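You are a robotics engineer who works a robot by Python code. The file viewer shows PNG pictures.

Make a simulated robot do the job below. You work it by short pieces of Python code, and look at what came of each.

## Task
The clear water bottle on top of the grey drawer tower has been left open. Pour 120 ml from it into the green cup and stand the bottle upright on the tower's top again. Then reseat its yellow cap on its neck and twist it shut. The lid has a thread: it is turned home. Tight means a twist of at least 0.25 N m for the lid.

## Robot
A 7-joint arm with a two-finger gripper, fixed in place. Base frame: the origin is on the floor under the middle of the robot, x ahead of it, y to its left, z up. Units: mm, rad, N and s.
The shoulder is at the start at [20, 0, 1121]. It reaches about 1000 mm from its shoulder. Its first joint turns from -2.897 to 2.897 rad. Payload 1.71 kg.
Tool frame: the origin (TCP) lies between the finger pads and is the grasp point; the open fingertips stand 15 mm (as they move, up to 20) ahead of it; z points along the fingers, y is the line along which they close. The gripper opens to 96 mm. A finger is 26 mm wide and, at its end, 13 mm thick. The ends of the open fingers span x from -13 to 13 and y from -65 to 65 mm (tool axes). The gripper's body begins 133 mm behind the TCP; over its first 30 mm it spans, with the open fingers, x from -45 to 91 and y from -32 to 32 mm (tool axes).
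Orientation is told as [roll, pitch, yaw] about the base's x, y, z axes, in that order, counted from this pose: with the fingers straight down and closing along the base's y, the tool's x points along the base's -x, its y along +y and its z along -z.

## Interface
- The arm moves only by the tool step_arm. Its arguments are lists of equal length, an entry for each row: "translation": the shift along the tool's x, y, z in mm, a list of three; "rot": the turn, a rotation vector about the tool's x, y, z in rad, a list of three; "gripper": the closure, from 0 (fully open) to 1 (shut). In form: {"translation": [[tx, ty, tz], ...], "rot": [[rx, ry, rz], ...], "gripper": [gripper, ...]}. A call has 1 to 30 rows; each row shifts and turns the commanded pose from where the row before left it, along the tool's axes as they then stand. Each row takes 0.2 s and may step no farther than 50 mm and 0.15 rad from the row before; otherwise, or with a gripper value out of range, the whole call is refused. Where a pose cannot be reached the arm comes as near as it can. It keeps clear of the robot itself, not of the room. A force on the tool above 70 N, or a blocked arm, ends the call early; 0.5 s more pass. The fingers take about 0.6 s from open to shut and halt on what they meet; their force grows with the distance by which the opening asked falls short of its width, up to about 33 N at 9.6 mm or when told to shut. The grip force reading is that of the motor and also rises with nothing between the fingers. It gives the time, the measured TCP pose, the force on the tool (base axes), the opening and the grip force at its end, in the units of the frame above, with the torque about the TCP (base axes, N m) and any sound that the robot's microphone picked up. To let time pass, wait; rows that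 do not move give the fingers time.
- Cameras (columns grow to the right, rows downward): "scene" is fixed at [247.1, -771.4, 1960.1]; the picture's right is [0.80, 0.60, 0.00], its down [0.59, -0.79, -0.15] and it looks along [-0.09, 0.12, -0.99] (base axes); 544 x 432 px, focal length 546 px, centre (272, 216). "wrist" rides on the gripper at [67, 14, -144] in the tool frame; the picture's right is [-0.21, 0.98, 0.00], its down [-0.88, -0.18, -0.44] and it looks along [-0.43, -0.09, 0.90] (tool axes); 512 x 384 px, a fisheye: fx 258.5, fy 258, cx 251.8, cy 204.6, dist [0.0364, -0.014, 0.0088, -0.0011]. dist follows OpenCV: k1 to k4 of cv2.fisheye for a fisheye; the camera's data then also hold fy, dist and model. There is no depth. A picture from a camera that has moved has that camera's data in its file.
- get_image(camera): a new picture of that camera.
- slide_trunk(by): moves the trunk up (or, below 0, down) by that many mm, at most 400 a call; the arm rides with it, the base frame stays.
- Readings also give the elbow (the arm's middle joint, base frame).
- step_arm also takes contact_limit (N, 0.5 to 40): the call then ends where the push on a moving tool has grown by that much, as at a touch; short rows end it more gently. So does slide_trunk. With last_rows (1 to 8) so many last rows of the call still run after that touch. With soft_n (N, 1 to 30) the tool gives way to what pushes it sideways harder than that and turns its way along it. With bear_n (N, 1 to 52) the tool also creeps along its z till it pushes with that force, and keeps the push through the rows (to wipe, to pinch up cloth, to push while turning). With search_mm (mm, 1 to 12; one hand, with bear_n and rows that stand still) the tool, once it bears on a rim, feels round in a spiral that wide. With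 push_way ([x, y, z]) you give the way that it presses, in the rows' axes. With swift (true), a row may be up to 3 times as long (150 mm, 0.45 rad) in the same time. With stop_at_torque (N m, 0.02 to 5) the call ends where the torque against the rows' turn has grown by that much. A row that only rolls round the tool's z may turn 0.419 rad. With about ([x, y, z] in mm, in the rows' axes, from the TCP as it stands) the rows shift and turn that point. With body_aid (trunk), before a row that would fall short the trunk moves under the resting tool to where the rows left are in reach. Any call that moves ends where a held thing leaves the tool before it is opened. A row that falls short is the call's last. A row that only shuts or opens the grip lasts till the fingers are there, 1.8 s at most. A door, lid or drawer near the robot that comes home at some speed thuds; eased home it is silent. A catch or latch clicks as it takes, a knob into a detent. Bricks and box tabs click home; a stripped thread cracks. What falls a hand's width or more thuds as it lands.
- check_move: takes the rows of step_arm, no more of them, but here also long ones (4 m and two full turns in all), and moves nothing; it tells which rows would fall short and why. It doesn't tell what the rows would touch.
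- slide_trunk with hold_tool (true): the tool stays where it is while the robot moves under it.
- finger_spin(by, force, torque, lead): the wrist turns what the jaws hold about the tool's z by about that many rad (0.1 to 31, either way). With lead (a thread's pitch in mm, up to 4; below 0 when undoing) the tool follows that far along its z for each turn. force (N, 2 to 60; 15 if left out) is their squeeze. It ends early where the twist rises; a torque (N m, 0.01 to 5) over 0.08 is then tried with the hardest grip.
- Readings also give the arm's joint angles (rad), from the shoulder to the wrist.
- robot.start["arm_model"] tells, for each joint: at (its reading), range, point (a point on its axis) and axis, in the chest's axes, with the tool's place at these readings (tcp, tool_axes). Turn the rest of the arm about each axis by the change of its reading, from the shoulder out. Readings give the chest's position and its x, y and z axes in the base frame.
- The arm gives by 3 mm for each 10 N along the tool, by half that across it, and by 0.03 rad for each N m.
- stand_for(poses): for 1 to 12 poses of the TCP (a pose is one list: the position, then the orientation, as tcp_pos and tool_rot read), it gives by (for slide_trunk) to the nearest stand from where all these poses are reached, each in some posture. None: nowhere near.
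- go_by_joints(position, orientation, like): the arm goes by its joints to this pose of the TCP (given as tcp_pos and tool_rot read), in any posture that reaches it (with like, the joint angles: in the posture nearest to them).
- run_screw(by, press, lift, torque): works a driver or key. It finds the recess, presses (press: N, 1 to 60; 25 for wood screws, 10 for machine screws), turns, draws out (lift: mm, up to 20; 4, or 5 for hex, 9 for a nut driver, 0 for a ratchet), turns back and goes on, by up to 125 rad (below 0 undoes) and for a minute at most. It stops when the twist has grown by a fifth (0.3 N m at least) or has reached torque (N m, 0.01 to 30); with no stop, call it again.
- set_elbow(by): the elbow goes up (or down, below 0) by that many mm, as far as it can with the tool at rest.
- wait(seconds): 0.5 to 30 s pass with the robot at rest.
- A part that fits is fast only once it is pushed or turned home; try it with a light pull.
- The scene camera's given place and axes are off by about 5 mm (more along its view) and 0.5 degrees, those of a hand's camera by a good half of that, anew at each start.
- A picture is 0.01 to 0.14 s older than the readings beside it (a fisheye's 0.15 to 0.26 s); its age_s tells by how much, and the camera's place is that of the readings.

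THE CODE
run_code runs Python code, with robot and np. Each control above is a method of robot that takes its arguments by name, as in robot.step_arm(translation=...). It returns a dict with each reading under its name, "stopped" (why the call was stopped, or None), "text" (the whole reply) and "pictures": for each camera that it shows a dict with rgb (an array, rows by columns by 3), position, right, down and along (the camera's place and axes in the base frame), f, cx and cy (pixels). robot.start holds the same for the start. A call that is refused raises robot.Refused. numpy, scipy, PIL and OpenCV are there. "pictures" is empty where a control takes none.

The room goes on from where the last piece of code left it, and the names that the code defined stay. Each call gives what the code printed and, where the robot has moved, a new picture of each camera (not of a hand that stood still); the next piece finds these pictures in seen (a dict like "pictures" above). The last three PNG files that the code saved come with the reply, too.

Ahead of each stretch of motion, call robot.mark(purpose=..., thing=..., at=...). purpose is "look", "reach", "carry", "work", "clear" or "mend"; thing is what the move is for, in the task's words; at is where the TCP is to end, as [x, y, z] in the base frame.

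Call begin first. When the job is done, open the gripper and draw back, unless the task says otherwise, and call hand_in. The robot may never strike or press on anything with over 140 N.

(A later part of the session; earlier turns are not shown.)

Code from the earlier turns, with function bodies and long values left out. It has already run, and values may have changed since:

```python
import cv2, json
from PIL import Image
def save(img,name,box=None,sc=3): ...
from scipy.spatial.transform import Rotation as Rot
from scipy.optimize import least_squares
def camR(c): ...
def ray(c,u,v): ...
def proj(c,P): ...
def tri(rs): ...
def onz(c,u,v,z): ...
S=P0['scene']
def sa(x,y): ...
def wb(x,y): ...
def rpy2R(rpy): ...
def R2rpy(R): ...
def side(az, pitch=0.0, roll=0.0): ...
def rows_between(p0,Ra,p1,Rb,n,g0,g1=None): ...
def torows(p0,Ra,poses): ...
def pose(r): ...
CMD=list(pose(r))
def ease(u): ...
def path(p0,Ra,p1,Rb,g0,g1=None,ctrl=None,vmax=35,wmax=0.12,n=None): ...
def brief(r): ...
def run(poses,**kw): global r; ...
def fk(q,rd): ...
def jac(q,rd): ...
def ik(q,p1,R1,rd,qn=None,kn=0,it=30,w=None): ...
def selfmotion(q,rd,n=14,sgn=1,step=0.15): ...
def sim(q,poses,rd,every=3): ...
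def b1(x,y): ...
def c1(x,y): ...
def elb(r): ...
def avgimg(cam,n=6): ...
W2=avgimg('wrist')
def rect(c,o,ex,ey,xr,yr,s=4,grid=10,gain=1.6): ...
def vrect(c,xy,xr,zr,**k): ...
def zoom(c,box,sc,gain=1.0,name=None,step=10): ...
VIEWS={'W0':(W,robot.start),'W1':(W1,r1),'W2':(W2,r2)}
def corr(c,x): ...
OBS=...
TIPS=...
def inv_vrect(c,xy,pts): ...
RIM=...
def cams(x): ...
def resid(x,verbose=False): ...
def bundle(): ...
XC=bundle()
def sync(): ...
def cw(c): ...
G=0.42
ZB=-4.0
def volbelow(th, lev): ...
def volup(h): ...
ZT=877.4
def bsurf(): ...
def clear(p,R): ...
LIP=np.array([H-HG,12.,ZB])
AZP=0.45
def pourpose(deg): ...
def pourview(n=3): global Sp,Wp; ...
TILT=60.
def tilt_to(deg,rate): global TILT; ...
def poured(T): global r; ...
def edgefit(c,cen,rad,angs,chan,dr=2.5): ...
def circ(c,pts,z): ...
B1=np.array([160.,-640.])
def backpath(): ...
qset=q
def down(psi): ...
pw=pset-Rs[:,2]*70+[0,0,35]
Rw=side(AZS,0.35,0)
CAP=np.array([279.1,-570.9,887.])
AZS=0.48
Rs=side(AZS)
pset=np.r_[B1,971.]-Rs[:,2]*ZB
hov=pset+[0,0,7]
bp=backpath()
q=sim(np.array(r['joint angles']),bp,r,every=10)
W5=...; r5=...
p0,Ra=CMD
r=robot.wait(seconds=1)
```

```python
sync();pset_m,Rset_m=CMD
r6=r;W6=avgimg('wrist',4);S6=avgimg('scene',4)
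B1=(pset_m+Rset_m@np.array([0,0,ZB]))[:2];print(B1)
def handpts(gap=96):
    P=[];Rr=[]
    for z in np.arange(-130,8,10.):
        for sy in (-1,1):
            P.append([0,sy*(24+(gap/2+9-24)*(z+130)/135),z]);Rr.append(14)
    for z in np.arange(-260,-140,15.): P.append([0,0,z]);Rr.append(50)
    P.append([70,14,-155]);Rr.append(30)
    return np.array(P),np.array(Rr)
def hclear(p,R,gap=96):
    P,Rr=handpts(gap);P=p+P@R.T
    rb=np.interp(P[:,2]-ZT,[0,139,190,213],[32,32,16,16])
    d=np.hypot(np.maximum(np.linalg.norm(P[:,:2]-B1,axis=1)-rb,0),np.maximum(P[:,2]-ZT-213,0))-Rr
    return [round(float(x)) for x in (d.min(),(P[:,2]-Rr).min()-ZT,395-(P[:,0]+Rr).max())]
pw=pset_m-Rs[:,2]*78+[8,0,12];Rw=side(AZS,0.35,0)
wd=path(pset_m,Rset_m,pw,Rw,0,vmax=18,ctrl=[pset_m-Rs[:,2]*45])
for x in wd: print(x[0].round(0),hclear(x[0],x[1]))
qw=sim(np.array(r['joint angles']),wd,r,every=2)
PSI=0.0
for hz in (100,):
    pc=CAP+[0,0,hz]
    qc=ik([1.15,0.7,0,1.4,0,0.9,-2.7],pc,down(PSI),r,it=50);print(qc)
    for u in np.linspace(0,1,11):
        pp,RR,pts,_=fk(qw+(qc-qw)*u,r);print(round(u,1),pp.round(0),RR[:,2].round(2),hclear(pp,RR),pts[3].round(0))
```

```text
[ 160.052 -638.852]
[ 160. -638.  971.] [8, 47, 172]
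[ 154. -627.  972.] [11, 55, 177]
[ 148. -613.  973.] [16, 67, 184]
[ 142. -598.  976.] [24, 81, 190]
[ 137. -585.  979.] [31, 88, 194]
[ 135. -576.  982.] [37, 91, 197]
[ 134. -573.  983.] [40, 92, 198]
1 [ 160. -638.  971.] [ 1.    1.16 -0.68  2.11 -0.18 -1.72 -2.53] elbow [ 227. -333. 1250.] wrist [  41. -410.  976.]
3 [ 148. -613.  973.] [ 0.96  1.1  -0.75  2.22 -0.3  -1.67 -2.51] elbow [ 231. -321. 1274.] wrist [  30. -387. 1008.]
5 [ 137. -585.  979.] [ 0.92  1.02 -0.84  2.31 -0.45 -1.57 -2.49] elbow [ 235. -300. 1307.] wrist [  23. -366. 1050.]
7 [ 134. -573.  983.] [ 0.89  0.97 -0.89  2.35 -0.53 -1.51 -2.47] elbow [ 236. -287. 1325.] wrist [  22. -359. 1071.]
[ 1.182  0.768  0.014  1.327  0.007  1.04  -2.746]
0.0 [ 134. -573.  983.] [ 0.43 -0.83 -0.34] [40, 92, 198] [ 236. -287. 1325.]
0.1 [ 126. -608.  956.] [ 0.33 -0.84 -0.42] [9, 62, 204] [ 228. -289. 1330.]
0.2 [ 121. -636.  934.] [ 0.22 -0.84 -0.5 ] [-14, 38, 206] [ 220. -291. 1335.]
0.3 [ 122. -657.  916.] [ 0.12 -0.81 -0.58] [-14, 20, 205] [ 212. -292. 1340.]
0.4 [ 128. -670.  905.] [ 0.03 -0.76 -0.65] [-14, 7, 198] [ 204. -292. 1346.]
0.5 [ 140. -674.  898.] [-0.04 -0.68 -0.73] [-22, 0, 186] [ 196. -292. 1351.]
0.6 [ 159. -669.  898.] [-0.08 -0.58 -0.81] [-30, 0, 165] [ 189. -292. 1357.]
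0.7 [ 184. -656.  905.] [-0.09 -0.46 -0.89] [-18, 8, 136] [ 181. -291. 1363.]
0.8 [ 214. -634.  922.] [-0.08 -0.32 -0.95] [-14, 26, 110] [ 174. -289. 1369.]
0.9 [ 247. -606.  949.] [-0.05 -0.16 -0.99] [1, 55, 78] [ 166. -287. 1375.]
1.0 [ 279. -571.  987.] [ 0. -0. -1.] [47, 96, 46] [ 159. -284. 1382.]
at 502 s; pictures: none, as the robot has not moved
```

```python
from scipy.optimize import minimize
def Rtool(az,pitch,roll=0): return side(az)@Rot.from_rotvec([0,-pitch,0]).as_matrix()@Rot.from_rotvec([0,0,roll]).as_matrix()
def hcl(p,R,gap):
    P,Rr=HP[gap];P=p+P@R.T
    rb=np.interp(P[:,2]-ZT,[0,139,190,213],[32,32,16,16])
    d=np.hypot(np.maximum(np.linalg.norm(P[:,:2]-B1,axis=1)-rb,0),np.maximum(P[:,2]-ZT-213,0))-Rr
    return np.array([d.min(),(P[:,2]-Rr).min()-ZT,395-(P[:,0]+Rr).max()])
HP={g:handpts(g) for g in (52,96)}
q6=np.array(r['joint angles'])
def wdpath(via,az,pitch,n=14):
    P=[pset_m,pset_m-Rs[:,2]*95,np.array([pset_m[0]-30,-545,(via[2]+971)/2]),np.array(via,float)];out=[]
    for k in range(1,n+1):
        u=ease(k/n);pp=(1-u)**3*P[0]+3*(1-u)**2*u*P[1]+3*(1-u)*u*u*P[2]+u**3*P[3]
        g=(1-52/96)*ease(np.clip((u-0.5)/0.4,0,1))
        out.append((pp,Rtool(AZS+(az-AZS)*u,pitch*u),g))
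    return out
import time
t0=time.time()
pc=CAP+[0,0,110];qc=ik([1.15,0.7,0,1.4,0,0.9,-2.7],pc,down(0),r,it=50)
for via,az,pitch in [((215,-555,1040),0.45,0.5),((235,-560,1050),0.45,0.55),((250,-565,1050),0.5,0.6),((230,-560,1020),0.6,0.7),((250,-565,1020),0.6,0.7),((250,-565,1020),0.75,0.75)]:
    wd=wdpath(via,az,pitch);q=q6;ex=[];cl=[]
    for x in wd:
        q=ik(q,x[0],x[1],r,it=4);ex.append(fk(q,r)[2][3][0]);cl.append(hcl(x[0],x[1],96)[0])
    c2=[]
    for u in np.linspace(0,1,11):
        pp,RR,pts,_=fk(q+(qc-q)*u,r);c2.append(hcl(pp,RR,52))
    print(via,az,pitch,'q',q.round(2),'elbow max',round(max(ex)),'wd clear',np.round(cl[3:]),'joint clear',np.min(c2,0).round(0))
print(time.time()-t0)
```

```text
(215, -555, 1040) 0.45 0.5 q [ 0.56  0.69 -1.    2.34 -0.61 -1.   -2.35] elbow max 257 wd clear [22. 30. 37. 40. 38. 33. 27. 23. 21. 21. 21.] joint clear [-14.  60.  66.]
(235, -560, 1050) 0.45 0.55 q [ 0.51  0.64 -1.    2.29 -0.68 -0.85 -2.28] elbow max 256 wd clear [22. 30. 36. 37. 34. 27. 22. 19. 20. 23. 24.] joint clear [-14.  72.  66.]
(250, -565, 1050) 0.5 0.6 q [ 0.5   0.65 -1.02  2.22 -0.81 -0.82 -2.18] elbow max 258 wd clear [22. 29. 34. 34. 29. 21. 15. 13. 17. 24. 27.] joint clear [-14.  78.  66.]
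(230, -560, 1020) 0.6 0.7 q [ 0.56  0.75 -1.08  2.19 -1.02 -0.96 -2.09] elbow max 268 wd clear [21. 28. 33. 34. 30. 22. 13.  7.  5.  7.  8.] joint clear [-14.  71.  66.]
(250, -565, 1020) 0.6 0.7 q [ 0.54  0.75 -1.05  2.16 -1.   -0.91 -2.06] elbow max 272 wd clear [21. 28. 32. 31. 26. 17.  7.  3.  6. 13. 16.] joint clear [-14.  72.  66.]
(250, -565, 1020) 0.75 0.75 q [ 0.56  0.83 -1.14  2.09 -1.17 -1.09 -2.01] elbow max 284 wd clear [20. 26. 29. 28. 21. 11.  1. -2.  4. 12. 16.] joint clear [-14.  73.  66.]
0.2081601619720459
at 502 s; pictures: none, as the robot has not moved
```

```python
def wdpath(x,n=14):
    P=[pset_m,pset_m-Rs[:,2]*90,np.array(x[6:9]),np.array(x[:3])];out=[]
    for k in range(1,n+1):
        u=ease(k/n);pp=(1-u)**3*P[0]+3*(1-u)**2*u*P[1]+3*(1-u)*u*u*P[2]+u**3*P[3]
        g=(1-52/96)*ease(np.clip((u-0.45)/0.4,0,1))
        out.append((pp,Rtool(AZS+(x[3]-AZS)*u*u,x[4]*u,x[5]*u*u),g))
    return out
def evalA(x,v=False):
    wd=wdpath(x,10);q=q6;ex=[];cl=[];L=0;pp0=pset_m;J=0;qs=[]
    for p_,R_,g in wd:
        qn=ik(q,p_,R_,r,it=3);J+=np.linalg.norm(qn-q);q=qn;qs.append(q);ex.append(fk(q,r)[2][3][0]);cl.append(hcl(p_,R_,96 if g<0.35 else 52)[0]);L+=np.linalg.norm(p_-pp0);pp0=p_
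    qc=ik([1.15,0.7,0,1.4,0,0.9,-2.7],CAP+[0,0,x[9]],down(0),r,it=8)
    c2=[]
    for u in np.linspace(0,1,9):
        pp,RR,pts,_=fk(q+(qc-q)*u,r);c2.append(hcl(pp,RR,52));L+=np.linalg.norm(pp-pp0);pp0=pp
    c2=np.min(c2,0);qs=np.array(qs);J+=np.linalg.norm(qc-q)
    pen=max(0,35-c2[0])*12+max(0,60-c2[1])*5+max(0,45-c2[2])*8+max(0,28-min(cl[3:]))*12+max(0,max(ex)-250)*8+max(0,qs[:,3].max()-2.42)*2000+max(0,q[5]+0.55)*1500+max(0,-2.8-qs[:,6].min())*1000+max(0,qs[:,5].min()*-1-1.85)*2000
    if v: print('L',L,'J',J,'pen',pen,'q',q.round(2),'elbow',max(ex),'cl',np.round(cl),'c2',c2,'q4max',qs[:,3].max())
    return L+x[9]+60*J+pen
rng=np.random.default_rng(0)
mu=np.array([230,-540,1100,0.3,0.6,0,130,-530,1040,130.]);sg=np.array([30,25,40,.2,.2,.2,30,25,30,30])
t0=time.time()
for it in range(22):
    X=mu+sg*rng.standard_normal((50,10));X[:,9]=np.clip(X[:,9],90,220);f=np.array([evalA(x) for x in X]);E=X[f.argsort()[:10]]
    mu=E.mean(0);sg=0.6*sg+0.4*np.sqrt(((E-mu)**2).mean(0))*1.25
    if time.time()-t0>50: break
print(it,mu.round(2));evalA(mu,True);XA=mu
```

```text
21 [ 230.81 -545.48 1043.92    0.2     0.54    1.1   131.54 -576.22 1010.7   100.62]
L 313.72977067683166 J 4.251537014336757 pen 0 q [ 0.65  0.47 -0.59  2.33  0.03 -0.6  -1.74] elbow 226.7168521268727 cl [ 9. 13. 22. 31. 35. 35. 33. 47. 64. 72.] c2 [56.12  69.667 63.869] q4max 2.4038772488529245
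at 502 s; pictures: none, as the robot has not moved
```

```python
for rollmax in (0.0,0.45):
    mu=np.array([240,-530,1090,0.1,0.55,rollmax,130,-540,1040,130.]);sg=np.array([30,25,40,.25,.2,.1,30,25,30,30])
    for it in range(24):
        X=mu+sg*rng.standard_normal((50,10));X[:,9]=np.clip(X[:,9],90,220);X[:,5]=np.clip(X[:,5],0,rollmax);f=np.array([evalA(x) for x in X]);E=X[f.argsort()[:10]]
        mu=E.mean(0);sg=0.6*sg+0.4*np.sqrt(((E-mu)**2).mean(0))*1.25
    print(rollmax,mu.round(2));evalA(mu,True)
    if rollmax==0: XB=mu
    else: XD=mu
```

```text
0.0 [ 252.12 -516.48 1106.11    0.23    0.45    0.    132.74 -598.56 1098.95   93.52]
L 434.8179693718607 J 4.47109323052663 pen 2.3296393597194083 q [ 0.13  0.5  -1.14  2.39 -0.17 -0.6  -2.53] elbow 243.10424257986932 cl [  9.  13.  21.  28.  34.  38.  42.  65.  89. 100.] c2 [41.911 70.45  48.859] q4max 2.416020050088475
0.45 [ 249.94 -529.85 1047.57    0.24    0.55    0.44  134.98 -570.01  962.46  100.93]
L 344.4425652216767 J 4.037375495455572 pen 3.352072429168018 q [ 0.44  0.51 -0.8   2.35 -0.1  -0.59 -2.21] elbow 245.73504095013257 cl [ 9. 13. 22. 30. 33. 32. 35. 51. 73. 83.] c2 [48.961 71.398 58.139] q4max 2.421676036214584
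at 502 s; pictures: none, as the robot has not moved
```

```python
sync();pset_m,Rset_m=CMD
pset_m=pset_m-[0,0,0.4]
wd=wdpath(XD,16)
ps=[(pset_m,Rset_m,g) for g in (0.34,0.2,0.0,0.0)]+wd
rows=torows(CMD[0],CMD[1],ps)
print(max(np.linalg.norm(t) for t in rows['translation']),max(np.linalg.norm(t) for t in rows['rot']))
print(robot.check_move(**rows)['text'])
qs=[];q=np.array(r['joint angles'])
for x in ps: q=ik(q,x[0],x[1],r,it=4);qs.append(q)
robot.mark(purpose='clear',thing='clear water bottle',at=ps[11][0].round().tolist())
run(ps[:12]);print('elbow',elb(r),qs[11].round(2),r['chest position'])
r7=r;W7=avgimg('wrist',3);S7=avgimg('scene',3)
if not r['stopped'] and np.abs(np.array(r['joint angles'])-qs[11]).max()<0.12:
    robot.mark(purpose='reach',thing='yellow cap',at=[279,-571,898])
    run(ps[12:]);print('elbow',elb(r),qs[-1].round(2),r['chest position'])
```

```text
22.172041520794338 0.08476548791282283
every row is in reach
{'t': 505.1, 'tcp_pos': [146.0, -572.8, 977.4], 'tool_rot': [-0.367, 1.278, 1.612], 'wrist_force': [-0.2, -0.7, -0.1], 'torque': [0.03, 0.0, -0.01], 'finger_gap': 96.2, 'grip_force': 0.1, 'joint angles': [0.902, 0.974, -0.766, 2.374, -0.358, -1.539, -2.445], 'elbow': [214.7, -290.4, 1325.6]}
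err [-1.2 -1.6  0.1] [ 0.004  0.002 -0.002]
elbow [ 237. -290. 1321.] [ 0.89  0.97 -0.77  2.38 -0.35 -1.53 -2.44] [18.1, -1.0, 1121.4]
{'t': 507.7, 'tcp_pos': [248.5, -530.3, 1046.1], 'tool_rot': [-0.6, 0.884, 1.08], 'wrist_force': [0.1, 0.4, 0.2], 'torque': [-0.01, 0.02, -0.02], 'finger_gap': 52.6, 'grip_force': 0.0, 'joint angles': [0.457, 0.508, -0.785, 2.356, -0.099, -0.6, -2.229], 'elbow': [205.7, -120.9, 1461.0]}
err [-1.4 -0.5 -1.5] [-0.001  0.001 -0.002]
elbow [ 229. -121. 1457.] [ 0.44  0.51 -0.8   2.35 -0.1  -0.59 -2.22] [18.1, -0.7, 1121.4]
at 508 s; pictures: scene, wrist
```

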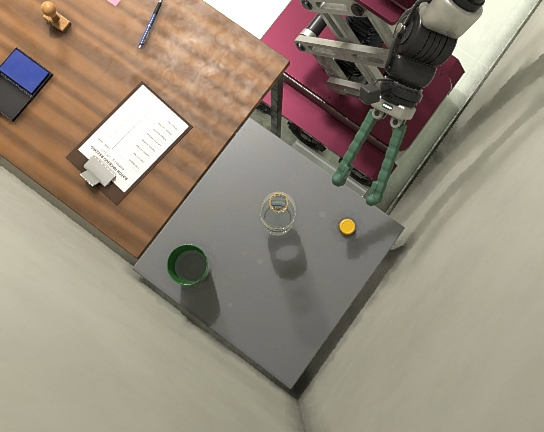

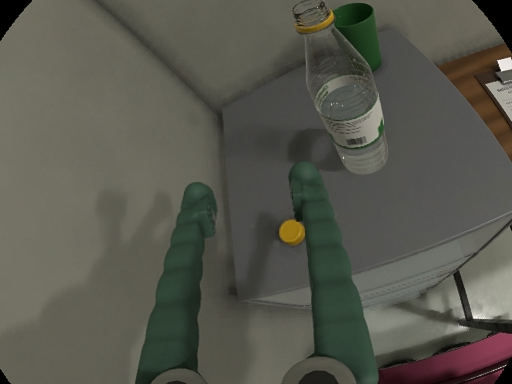

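```python
r8=r;W8=avgimg('wrist',4);S8=avgimg('scene',4)
q=np.array(r['joint angles'])
pc=np.array([277,-570,990.]);Rc=down(0.0)
qc=ik([1.15,0.7,0,1.4,0,0.9,-2.7],pc,Rc,r,it=50);print(qc)
cl=[]
for u in np.linspace(0,1,11):
    pp,RR,pts,_=fk(q+(qc-q)*u,r);cl.append(np.r_[hcl(pp,RR,52),pts[3][0]]);print(pp.round(0),cl[-1].round(0))
cl=np.array(cl)
if cl[:,:3].min()>35 and cl[:,3].max()<250:
    robot.mark(purpose='reach',thing='yellow cap',at=[279,-571,898])
    r=robot.go_by_joints(position=pc.tolist(),orientation=R2rpy(Rc).tolist(),like=qc.tolist())
    print(r['text']);print(elb(r))
    r9=r;W9=avgimg('wrist',4);S9=avgimg('scene',4)
```

```text
[ 1.185  0.761  0.014  1.332  0.007  1.042 -2.749]
[ 247. -530. 1047.] [ 81. 143. 102. 229.]
[ 250. -547. 1027.] [ 63. 126.  98. 229.]
[ 253. -561. 1009.] [ 54. 110.  94. 228.]
[ 257. -571.  994.] [ 49.  97.  90. 225.]
[ 261. -577.  981.] [ 47.  86.  86. 221.]
[ 265. -581.  971.] [ 47.  78.  78. 215.]
[ 269. -582.  965.] [ 50.  73.  69. 207.]
[ 273. -581.  964.] [ 53.  72.  63. 197.]
[ 276. -578.  967.] [ 56.  75.  60. 185.]
[ 277. -575.  976.] [ 60.  84.  62. 172.]
[ 277. -570.  990.] [ 61.  99.  68. 158.]
t: 511.2
tcp_pos: [276.4, -569.4, 990.2]
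tool_rot: [0.004, 0.003, 1.572]
wrist_force: [-0.3, -0.1, -0.1]
torque: [-0.01, 0.01, 0.01]
finger_gap: 52.6
grip_force: 0.1
joint angles: [1.183, 0.759, 0.012, 1.337, 0.002, 1.037, -2.747]
elbow: [134.9, -283.4, 1387.4]
trunk travel left (down, up): [-201.0, 185.0]
chest position: [18.1, -0.6, 1121.5]
chest axes: [[0.9999, 0.0, -0.0166], [0.0, 1.0, 0.0], [0.0166, 0.0, 0.9999]]
stops so far: 1
[ 158. -282. 1385.]
at 511 s; pictures: scene, wrist
```

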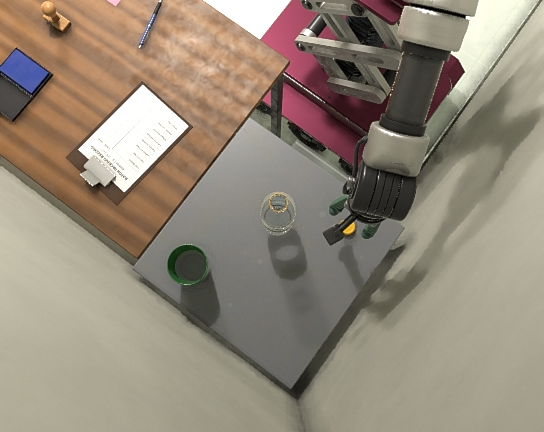

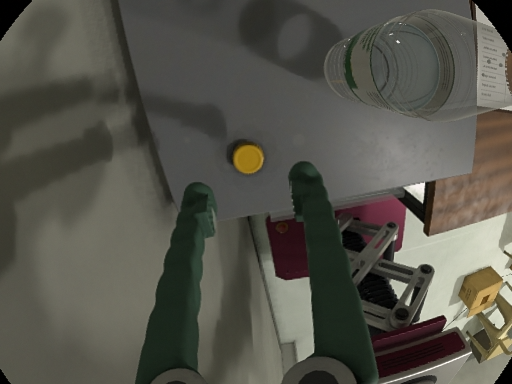

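```python
ims=[zoom(W9,(222,132,272,182),12,1.4),zoom(W8,(267,208,317,258),12,1.4),zoom(W6,(98,290,148,340),12,1.4),zoom(W5,(101,295,151,345),12,1.4)]
Image.fromarray(np.vstack([np.hstack(ims[:2]),np.hstack(ims[2:])])).save('a.png')
zoom(W8,(280,0,400,185),7,1.6,'b.png')
zoom(S9,(250,180,310,245),14,1.3,'c.png')
```

```text
at 511 s; pictures: a.png, b.png, c.png
```

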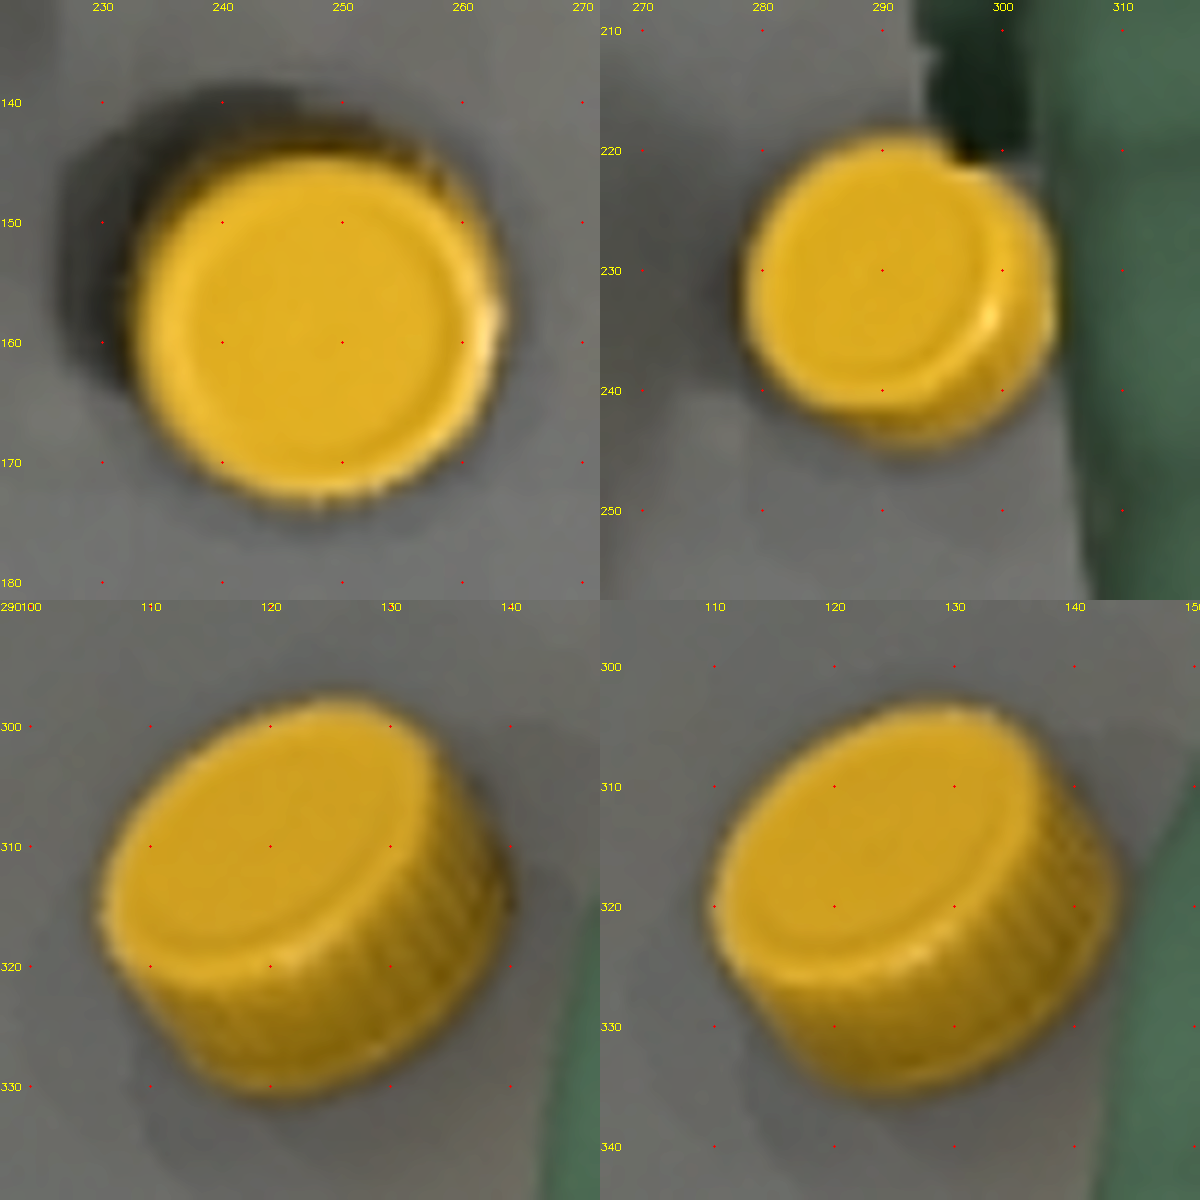

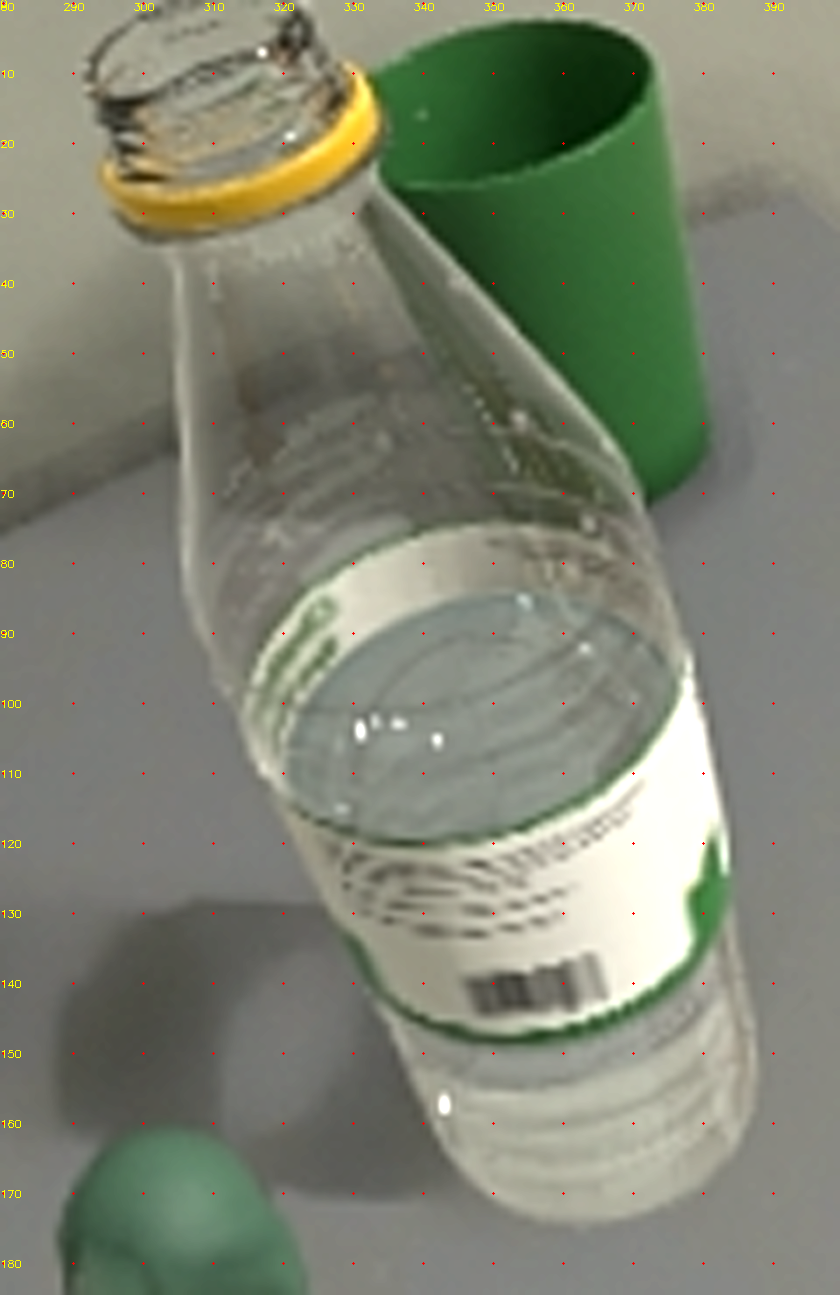

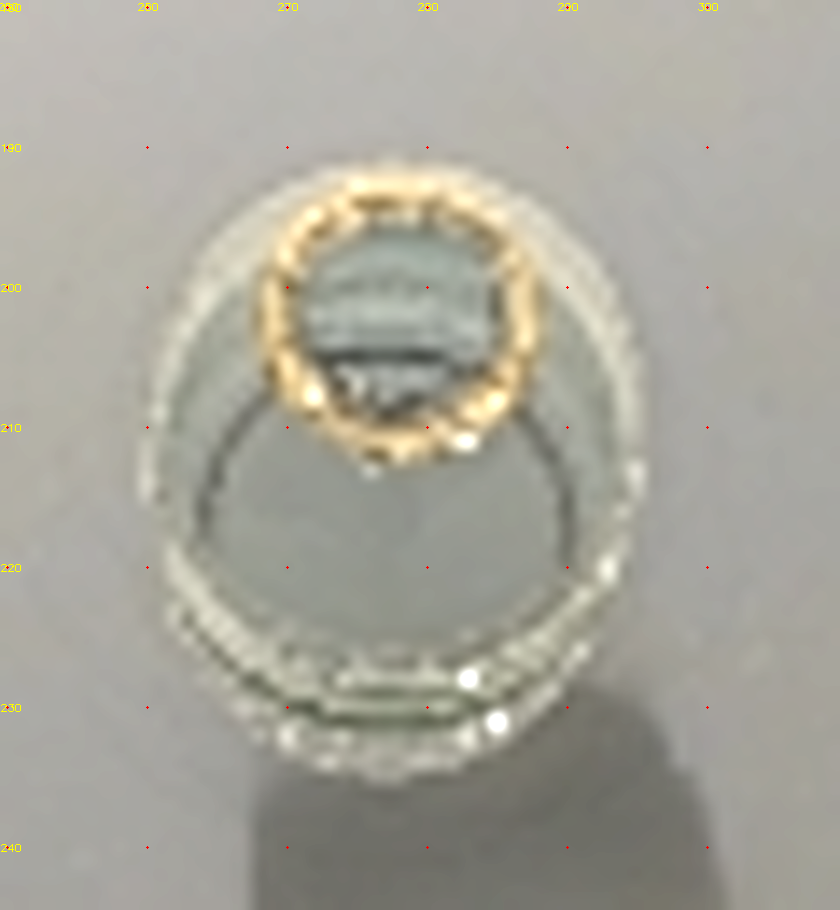

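```python
VIEWS.update({'W5':(W5,r5),'W6':(W6,r6),'W8':(W8,r8),'W9':(W9,r9)})
OBS['cap'].update({'W9':(248.0,158.7),'W8':(289.4,229.8),'W6':(119.7,309.2),'W5':(123.3,314.3)})
OBS['ring2']={'S':(278.0,202.0),'W8':(314.0,19.2)}
OBS['ring'].pop('W1',None)
names=list(OBS);VN=list(VIEWS)
def mountpose(c,x,dx):
    c=corr(c,x);c['position']=c['position']+dx[:3]
    Rn=Rot.from_rotvec(dx[3:]/1000).as_matrix()@camR(c);c['right'],c['down'],c['along']=Rn.T
    return c
MP=np.array([67.2,14,-144.6]);MR=Rot.from_rotvec([-0.3312,-0.4092,1.744]).as_matrix()
def toolfromcam(c):
    R=camR(c)@MR.T;return c['position']-R@MP,R
for k,(c,rd) in VIEWS.items():
    p,R=pose(rd);print(k,(R.T@(c['position']-p)).round(1),Rot.from_matrix(R.T@camR(c)).as_rotvec(),(toolfromcam(c)[0]-fk(rd['joint angles'],rd)[0]).round(1),(p-fk(rd['joint angles'],rd)[0]).round(1))
def resid2(x,verbose=False):
    nv=len(VN);dv=x[-6*nv:].reshape(nv,6)
    cs={k:mountpose(VIEWS[k][0],x,dv[i]) for i,k in enumerate(VN)};cs['S']=corr(S,x)
    res=list(x[0:3]/[5,5,8])+list(x[3:6]/8)+list(x[6:9]/3)+list(x[9:12]/5)+list((dv/[.8,.8,.8,2,2,2]).ravel())
    tip=x[12:15];cup=x[15:19];P=x[19:-6*nv].reshape(-1,3)
    res+=[(tip[0]-4)/2,(tip[1]-56.5)/2,(tip[2]-6)/2]
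    for n,p in zip(names,P):
        for v,uv in OBS[n].items():
            e=proj(cs[v],p)[0]-uv;res+=list(e/0.5)
            if verbose and np.abs(e).max()>0.5: print(n,v,e.round(1),end='; ')
    for cam,rd,sy,sx,uv in TIPS:
        if cam=='W': p,R=toolfromcam(W2);e=proj(corr(W2,x),p+R@(tip*[sx,sy,1]))[0]-uv
        else: p,R=pose(rd);e=proj(cs['S'],p+R@(tip*[sx,sy,1]))[0]-uv
        res+=list(e/1.0)
    for v,l in RIM.items():
        for uv in l: res.append((np.linalg.norm(onz(cs[v],*uv,cup[2])[:2]-cup[:2])-cup[3])/1.2)
    zs=[P[names.index(n)][2] for n in ('A','B','s1','s2')];res+=list((np.array(zs)-np.mean(zs))/0.5)
    res.append(P[names.index('ring')][2]-P[names.index('ring2')][2])
    res+=list((P[names.index('ring2')][:2]-B1)/2.0)
    return np.array(res)
def bundle2():
    cs=cams(XC)
    x0=np.r_[XC[:19],np.concatenate([tri([ray(cs[v],*uv) for v,uv in OBS[n].items()])[0] for n in names]),np.zeros(6*len(VN))]
    so=least_squares(resid2,x0,loss='soft_l1');x=so.x;resid2(x,True);print()
    sd=np.sqrt(np.diag(np.linalg.inv(so.jac.T@so.jac)))
    print('cam',x[:12].round(1),sd[:12].round(1));print('tip',x[12:15],'cup',x[15:19])
    for n,p,s_ in zip(names,x[19:].reshape(-1,3),sd[19:].reshape(-1,3)):
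        if n[0]!='p': print(n,p.round(1),s_.round(1))
    return x
XC=bundle2()
cp=XC[19:].reshape(-1,3)[names.index('cap')] if False else XC[19+3*names.index('cap'):22+3*names.index('cap')]
print('cap from W9',onz(cw(W9),248.0,158.7,cp[2]),'dia',np.linalg.norm(onz(cw(W9),232.7,158.7,cp[2]-1)-onz(cw(W9),263.3,158.7,cp[2]-1)))
Image.fromarray(vrect(cw(W6),cp[:2],(-30,30),(860,910),s=14,grid=5)).save('a.png')
```

```text
W0 [  67.7   13.8 -144.9] [-0.33  -0.409  1.745] [-0.7 -1.7 -0.9] [-0.1 -1.3 -1.2]
W1 [  66.9   15.4 -144.9] [-0.329 -0.41   1.745] [ 0.8 -0.5 -0.3] [ 1.7 -1.1  0.1]
W2 [  67.    12.3 -145.1] [-0.332 -0.409  1.741] [ 1.  -0.3 -1. ] [ 0.1 -1.7 -0.8]
W5 [  67.7   14.1 -144.4] [-0.331 -0.408  1.745] [ 1.3 -0.4  0.9] [ 1.3 -0.1  0.3]
W6 [  66.6   13.6 -142.8] [-0.33  -0.411  1.741] [ 2.1 -1.1 -0.8] [ 0.8  0.2 -0.2]
W8 [  68.1   13.6 -143.1] [-0.331 -0.41   1.741] [ 1.9 -1.6 -0.5] [ 1.5  0.  -0.5]
W9 [  67.    12.3 -143.3] [-0.332 -0.408  1.742] [ 1.7  0.6 -1.2] [0.2 0.4 0.1]

cam [-3.  -1.7 -4.3 -4.4  2.3  6.1  0.8  0.1 -6.  -4.6  0.3 -4.6] [3.  3.3 3.2 3.5 3.1 2.7 0.7 1.1 1.2 3.1 2.6 3. ]
tip [ 7.984 57.289  2.59 ] cup [  85.817 -813.097  979.712   37.107]
A [ -12.3 -887.9  878.1] [1.2 1.8 1.7]
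B [ 375.6 -501.5  878.1] [1.7 1.3 1.7]
cap [ 280.3 -569.9  892. ] [0.9 0.9 1.4]
ring [ 314.4 -812.1 1077.9] [1.3 1.2 1.1]
s1 [ 226.2 -577.3  878.3] [1.3 1.2 1.8]
s2 [ 187.9 -644.3  878.3] [1.3 1.3 1.8]
ring2 [ 160.  -639.9 1078. ] [0.8 1.  1.1]
cap from W9 [ 281.155 -568.506  891.966] dia 30.43960277930756
view [ 0.968 -0.252  0.   ] ex [-0.252 -0.968  0.   ] cam [  80.189 -517.801 1040.28 ] dist 206.755135083295
at 511 s; pictures: a.png
```

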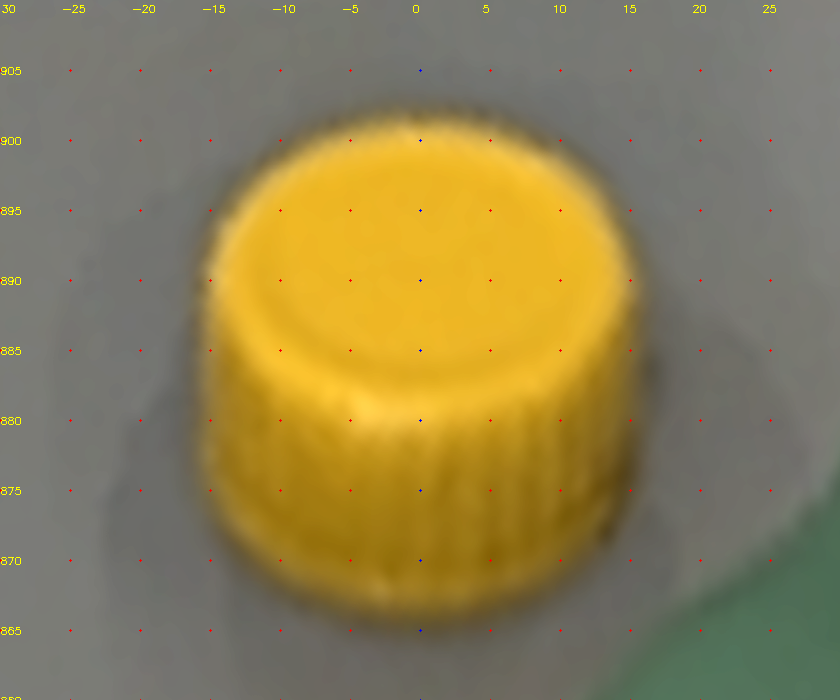

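```python
def bestpose(rd,c=None):
    p,R=pose(rd);ps_=[p,fk(rd['joint angles'],rd)[0]+FKOFF]
    if c is not None: ps_.append(toolfromcam(c)[0])
    return np.mean(ps_,0),R
FKOFF=np.array([1.0,-0.4,-0.4])
CMD[:]=[pc.copy(),Rc.copy()]
GC=1-44/96
robot.mark(purpose='reach',thing='yellow cap',at=[280.5,-569.5,898])
run(path(CMD[0],CMD[1],np.array([280.5,-569.5,914.]),Rc,1-52/96,GC,vmax=20))
r10=r;W10=avgimg('wrist',4)
print(bestpose(r,W10)[0],elb(r))
def toolcam(c):
    # the wrist camera in the tool frame
    c=dict(c);c['position']=MP.copy();c['right'],c['down'],c['along']=MR.T
    return cw(c)
def toolrect(c,z,name,half=35,s=12,gain=1.5,circ_=None):
    im=rect(toolcam(c),[0,0,z],[0,1.,0],[1.,0,0],(-half,half),(-half,half),s=s,grid=5,gain=gain)
    for (x,y,rad,col) in (circ_ or []): cv2.circle(im,(int((y+half)*s),int((half-x)*s)),int(rad*s),col,1)
    Image.fromarray(im).save(name)
zc=bestpose(r,W10)[0][2]-891.5
toolrect(W10,zc,'a.png',circ_=[(0,0,15.3,(255,255,255))])
zoom(W10,(170,130,340,250),7,1.8,'b.png');
```

```text
{'t': 513.0, 'tcp_pos': [282.5, -570.8, 914.6], 'tool_rot': [0.004, -0.004, 1.572], 'wrist_force': [-0.4, -0.1, 0.5], 'torque': [0.02, 0.03, -0.04], 'finger_gap': 48.0, 'grip_force': 0.1, 'joint angles': [1.183, 0.866, 0.024, 1.372, -0.007, 0.901, -2.735], 'elbow': [146.6, -308.4, 1350.6]}
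err [ 2.  -1.3  0.6] [-0.004 -0.004 -0.001]
[ 281.929 -570.57   913.677] [ 168. -307. 1351.]
at 513 s; pictures: scene, wrist, a.png, b.png
```

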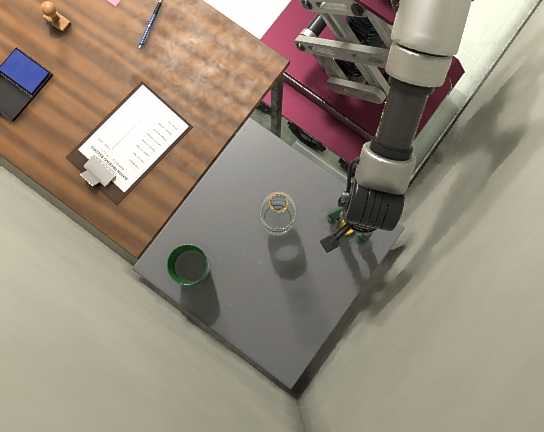

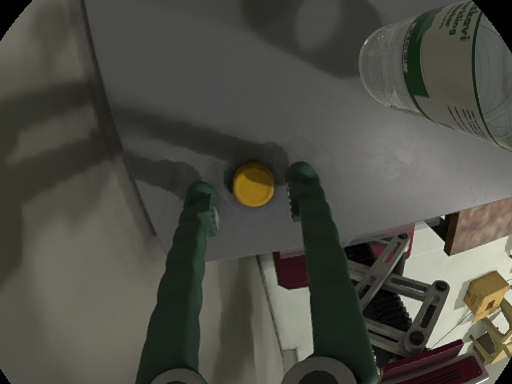

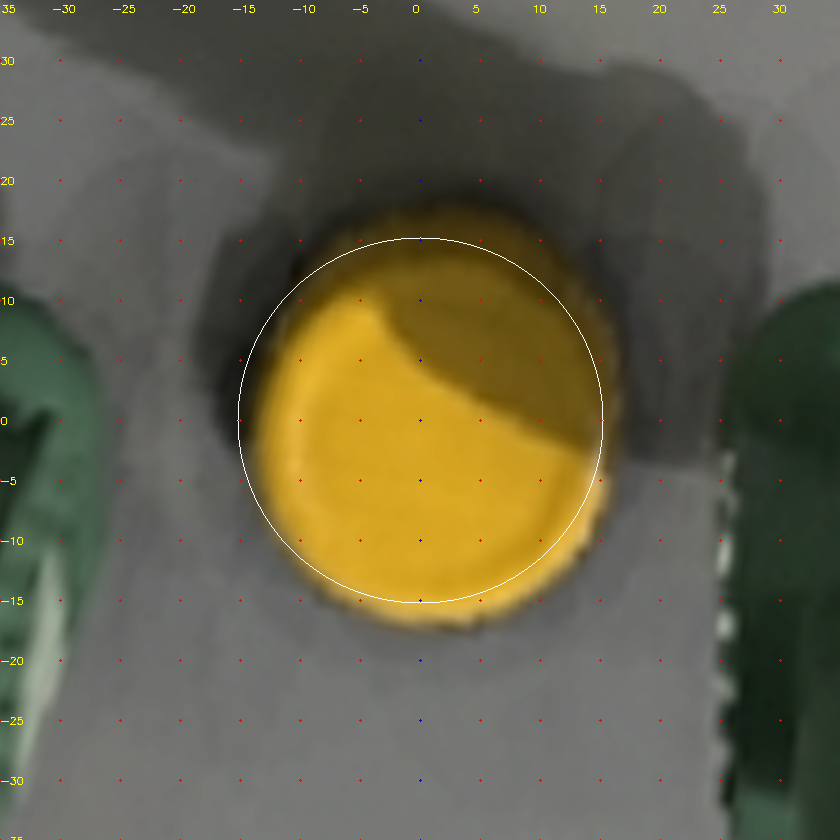

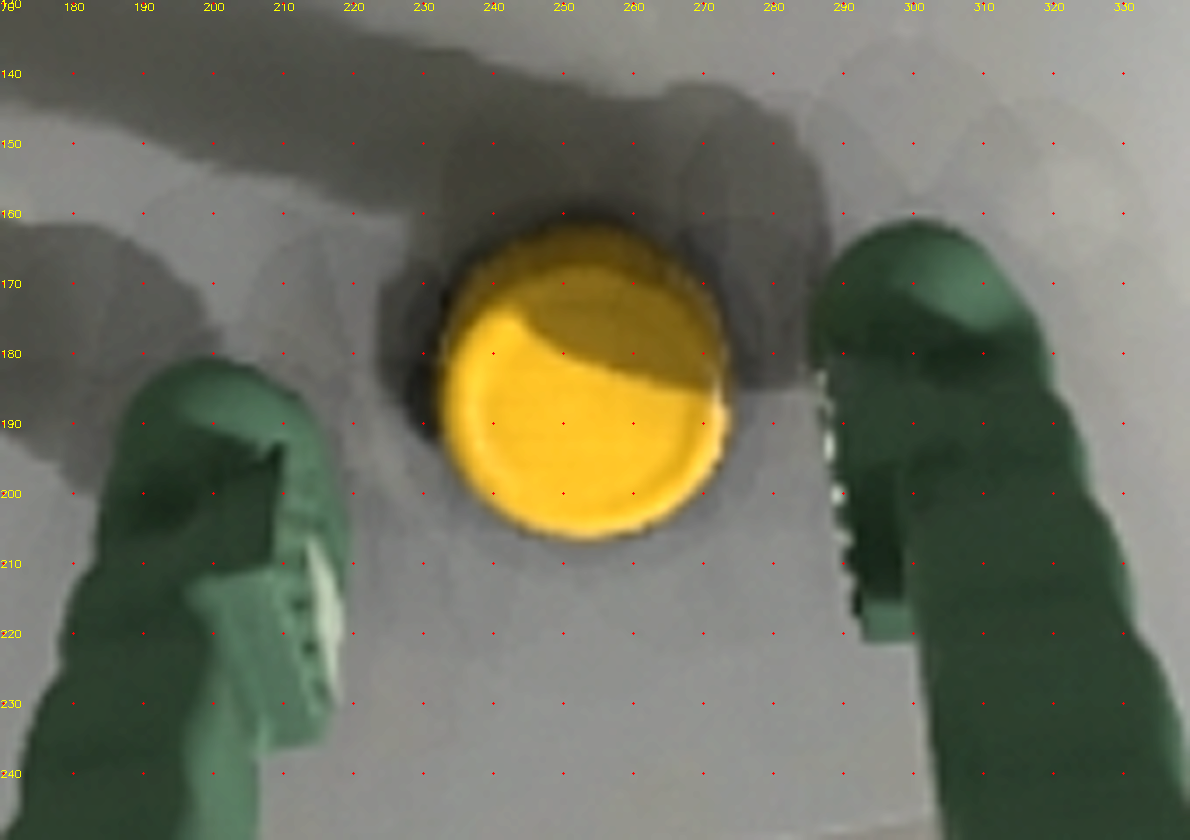

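```python
T=[[-0.8,0.7,5],[-0.9,0.7,5],[0,0,3],[0,0,1.5]]+[[0,0,1.0]]*7+[[0,0,-1.0]]
r=robot.step_arm(translation=T,rot=[[0.002,-0.002,0],[0.002,-0.002,0]][:0]+[[0,0,0]]*len(T),gripper=[GC]*len(T),contact_limit=3.5,last_rows=1)
print(r['text'])
r11=r;W11=avgimg('wrist',4)
print(bestpose(r,W11)[0])
zc=bestpose(r,W11)[0][2]-891.5
toolrect(W11,zc,'a.png',circ_=[(0,0,15.3,(255,255,255))])
zoom(W11,(170,130,340,250),7,1.8,'b.png');
```

```text
t: 515.3
tcp_pos: [278.9, -567.6, 899.6]
tool_rot: [0.004, -0.002, 1.572]
wrist_force: [0.2, 0.8, 0.9]
torque: [-0.01, -0.03, -0.02]
finger_gap: 44.3
grip_force: 0.0
joint angles: [1.185, 0.876, 0.026, 1.396, -0.01, 0.864, -2.733]
elbow: [147.9, -308.3, 1350.7]
joints allow a turn about the tool's z of: [6.283, -0.873]
a touch in row 6; it went on from row 12
trunk travel left (down, up): [-201.0, 184.0]
chest position: [18.0, -0.6, 1121.5]
chest axes: [[0.9999, 0.0, -0.0165], [0.0, 1.0, 0.0], [0.0165, 0.0, 0.9999]]
stops so far: 1
[ 279.137 -568.052  899.723]
at 515 s; pictures: scene, wrist, a.png, b.png
```

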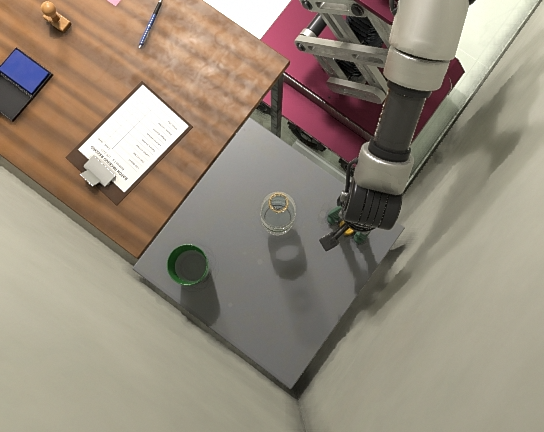

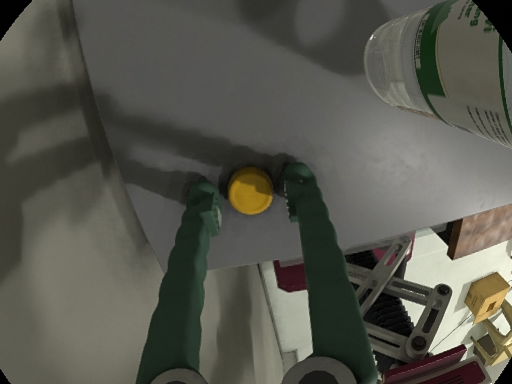

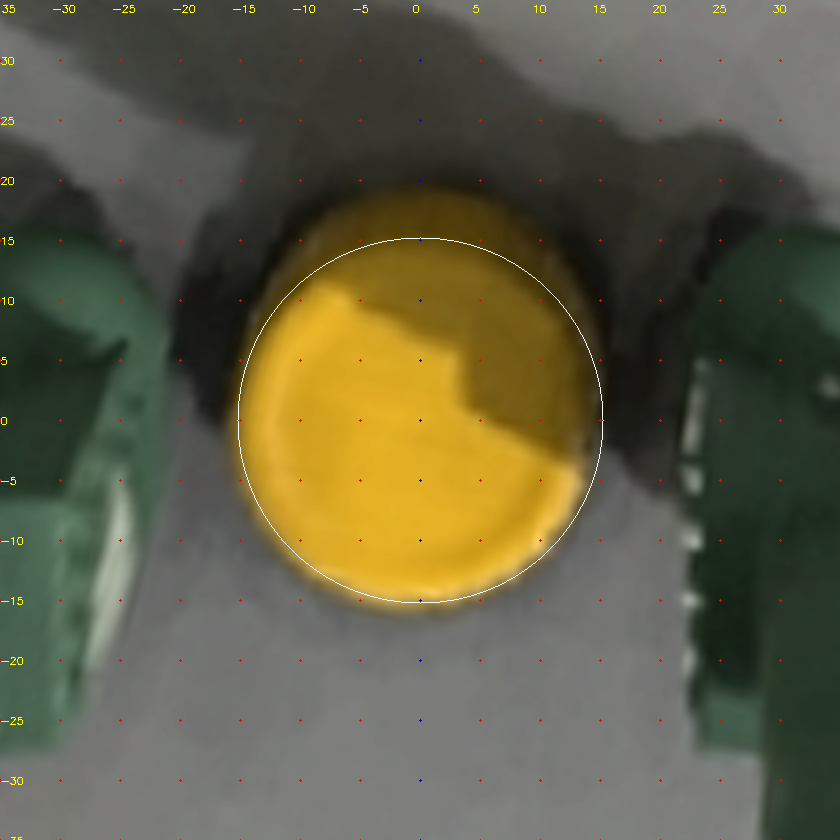

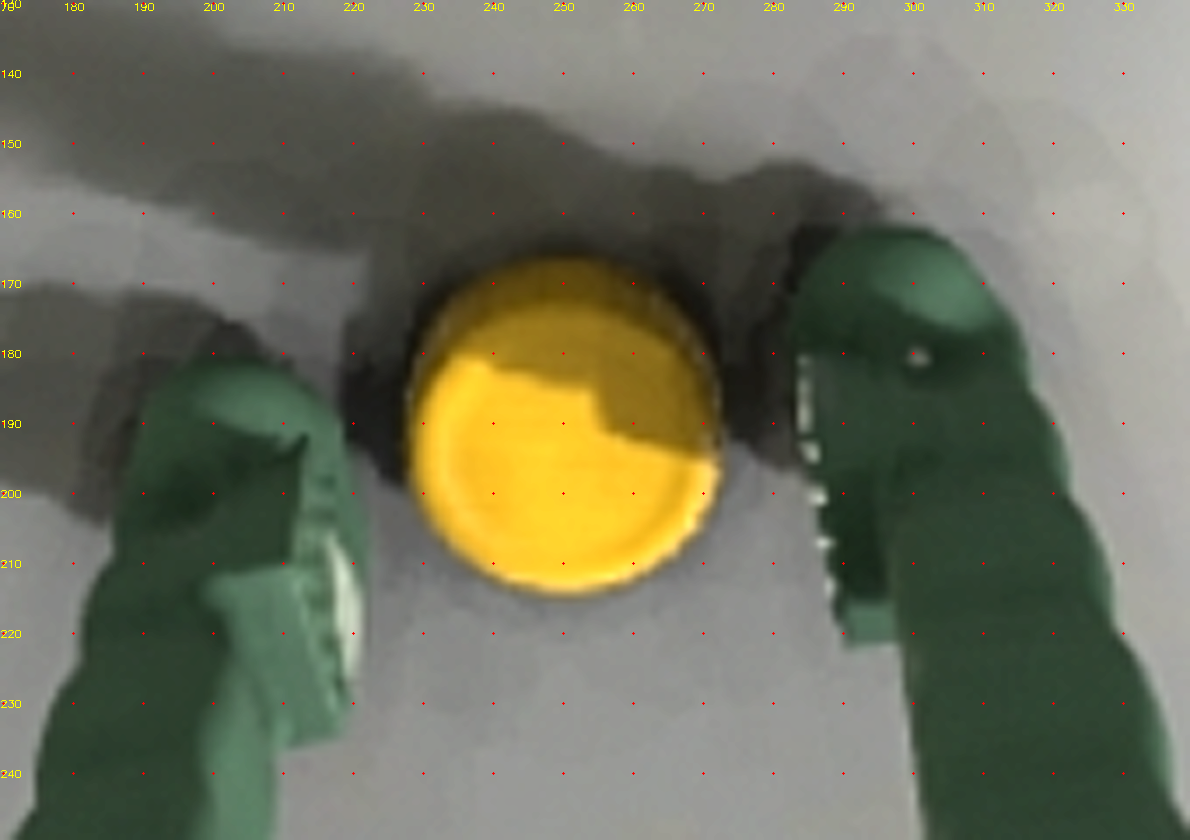

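```python
r=robot.step_arm(translation=[[0,0,0]]*3,rot=[[0,0,0]]*3,gripper=[0.66,0.85,1.0]);brief(r)
r=robot.wait(seconds=0.6);brief(r)
r12=r;W12=avgimg('wrist',4)
print(bestpose(r,W12)[0])
toolrect(W12,7.3,'a.png',circ_=[(0,0,15.3,(255,255,255))])
zoom(W12,(170,130,340,250),7,1.8,'b.png');
```

```text
{'t': 516.8, 'tcp_pos': [278.7, -567.7, 900.0], 'tool_rot': [0.002, -0.004, 1.572], 'wrist_force': [0.8, 0.0, 1.9], 'mean force': [0.22, 0.16, 0.56], 'torque': [-0.03, -0.03, -0.01], 'finger_gap': 30.5, 'grip_force': 33.0, 'joint angles': [1.187, 0.876, 0.028, 1.393, -0.009, 0.869, -2.737], 'elbow': [146.2, -311.5, 1349.6]}
{'t': 517.4, 'tcp_pos': [278.7, -567.7, 900.0], 'tool_rot': [0.002, -0.004, 1.572], 'wrist_force': [1.1, -0.1, 1.4], 'mean force': [0.11, -0.11, 1.45], 'torque': [-0.02, 0.01, -0.02], 'finger_gap': 30.5, 'grip_force': 33.7, 'joint angles': [1.187, 0.876, 0.028, 1.393, -0.009, 0.867, -2.737], 'elbow': [146.2, -311.5, 1349.6]}
[ 279.07  -568.17   900.328]
at 517 s; pictures: scene, wrist, a.png, b.png
```

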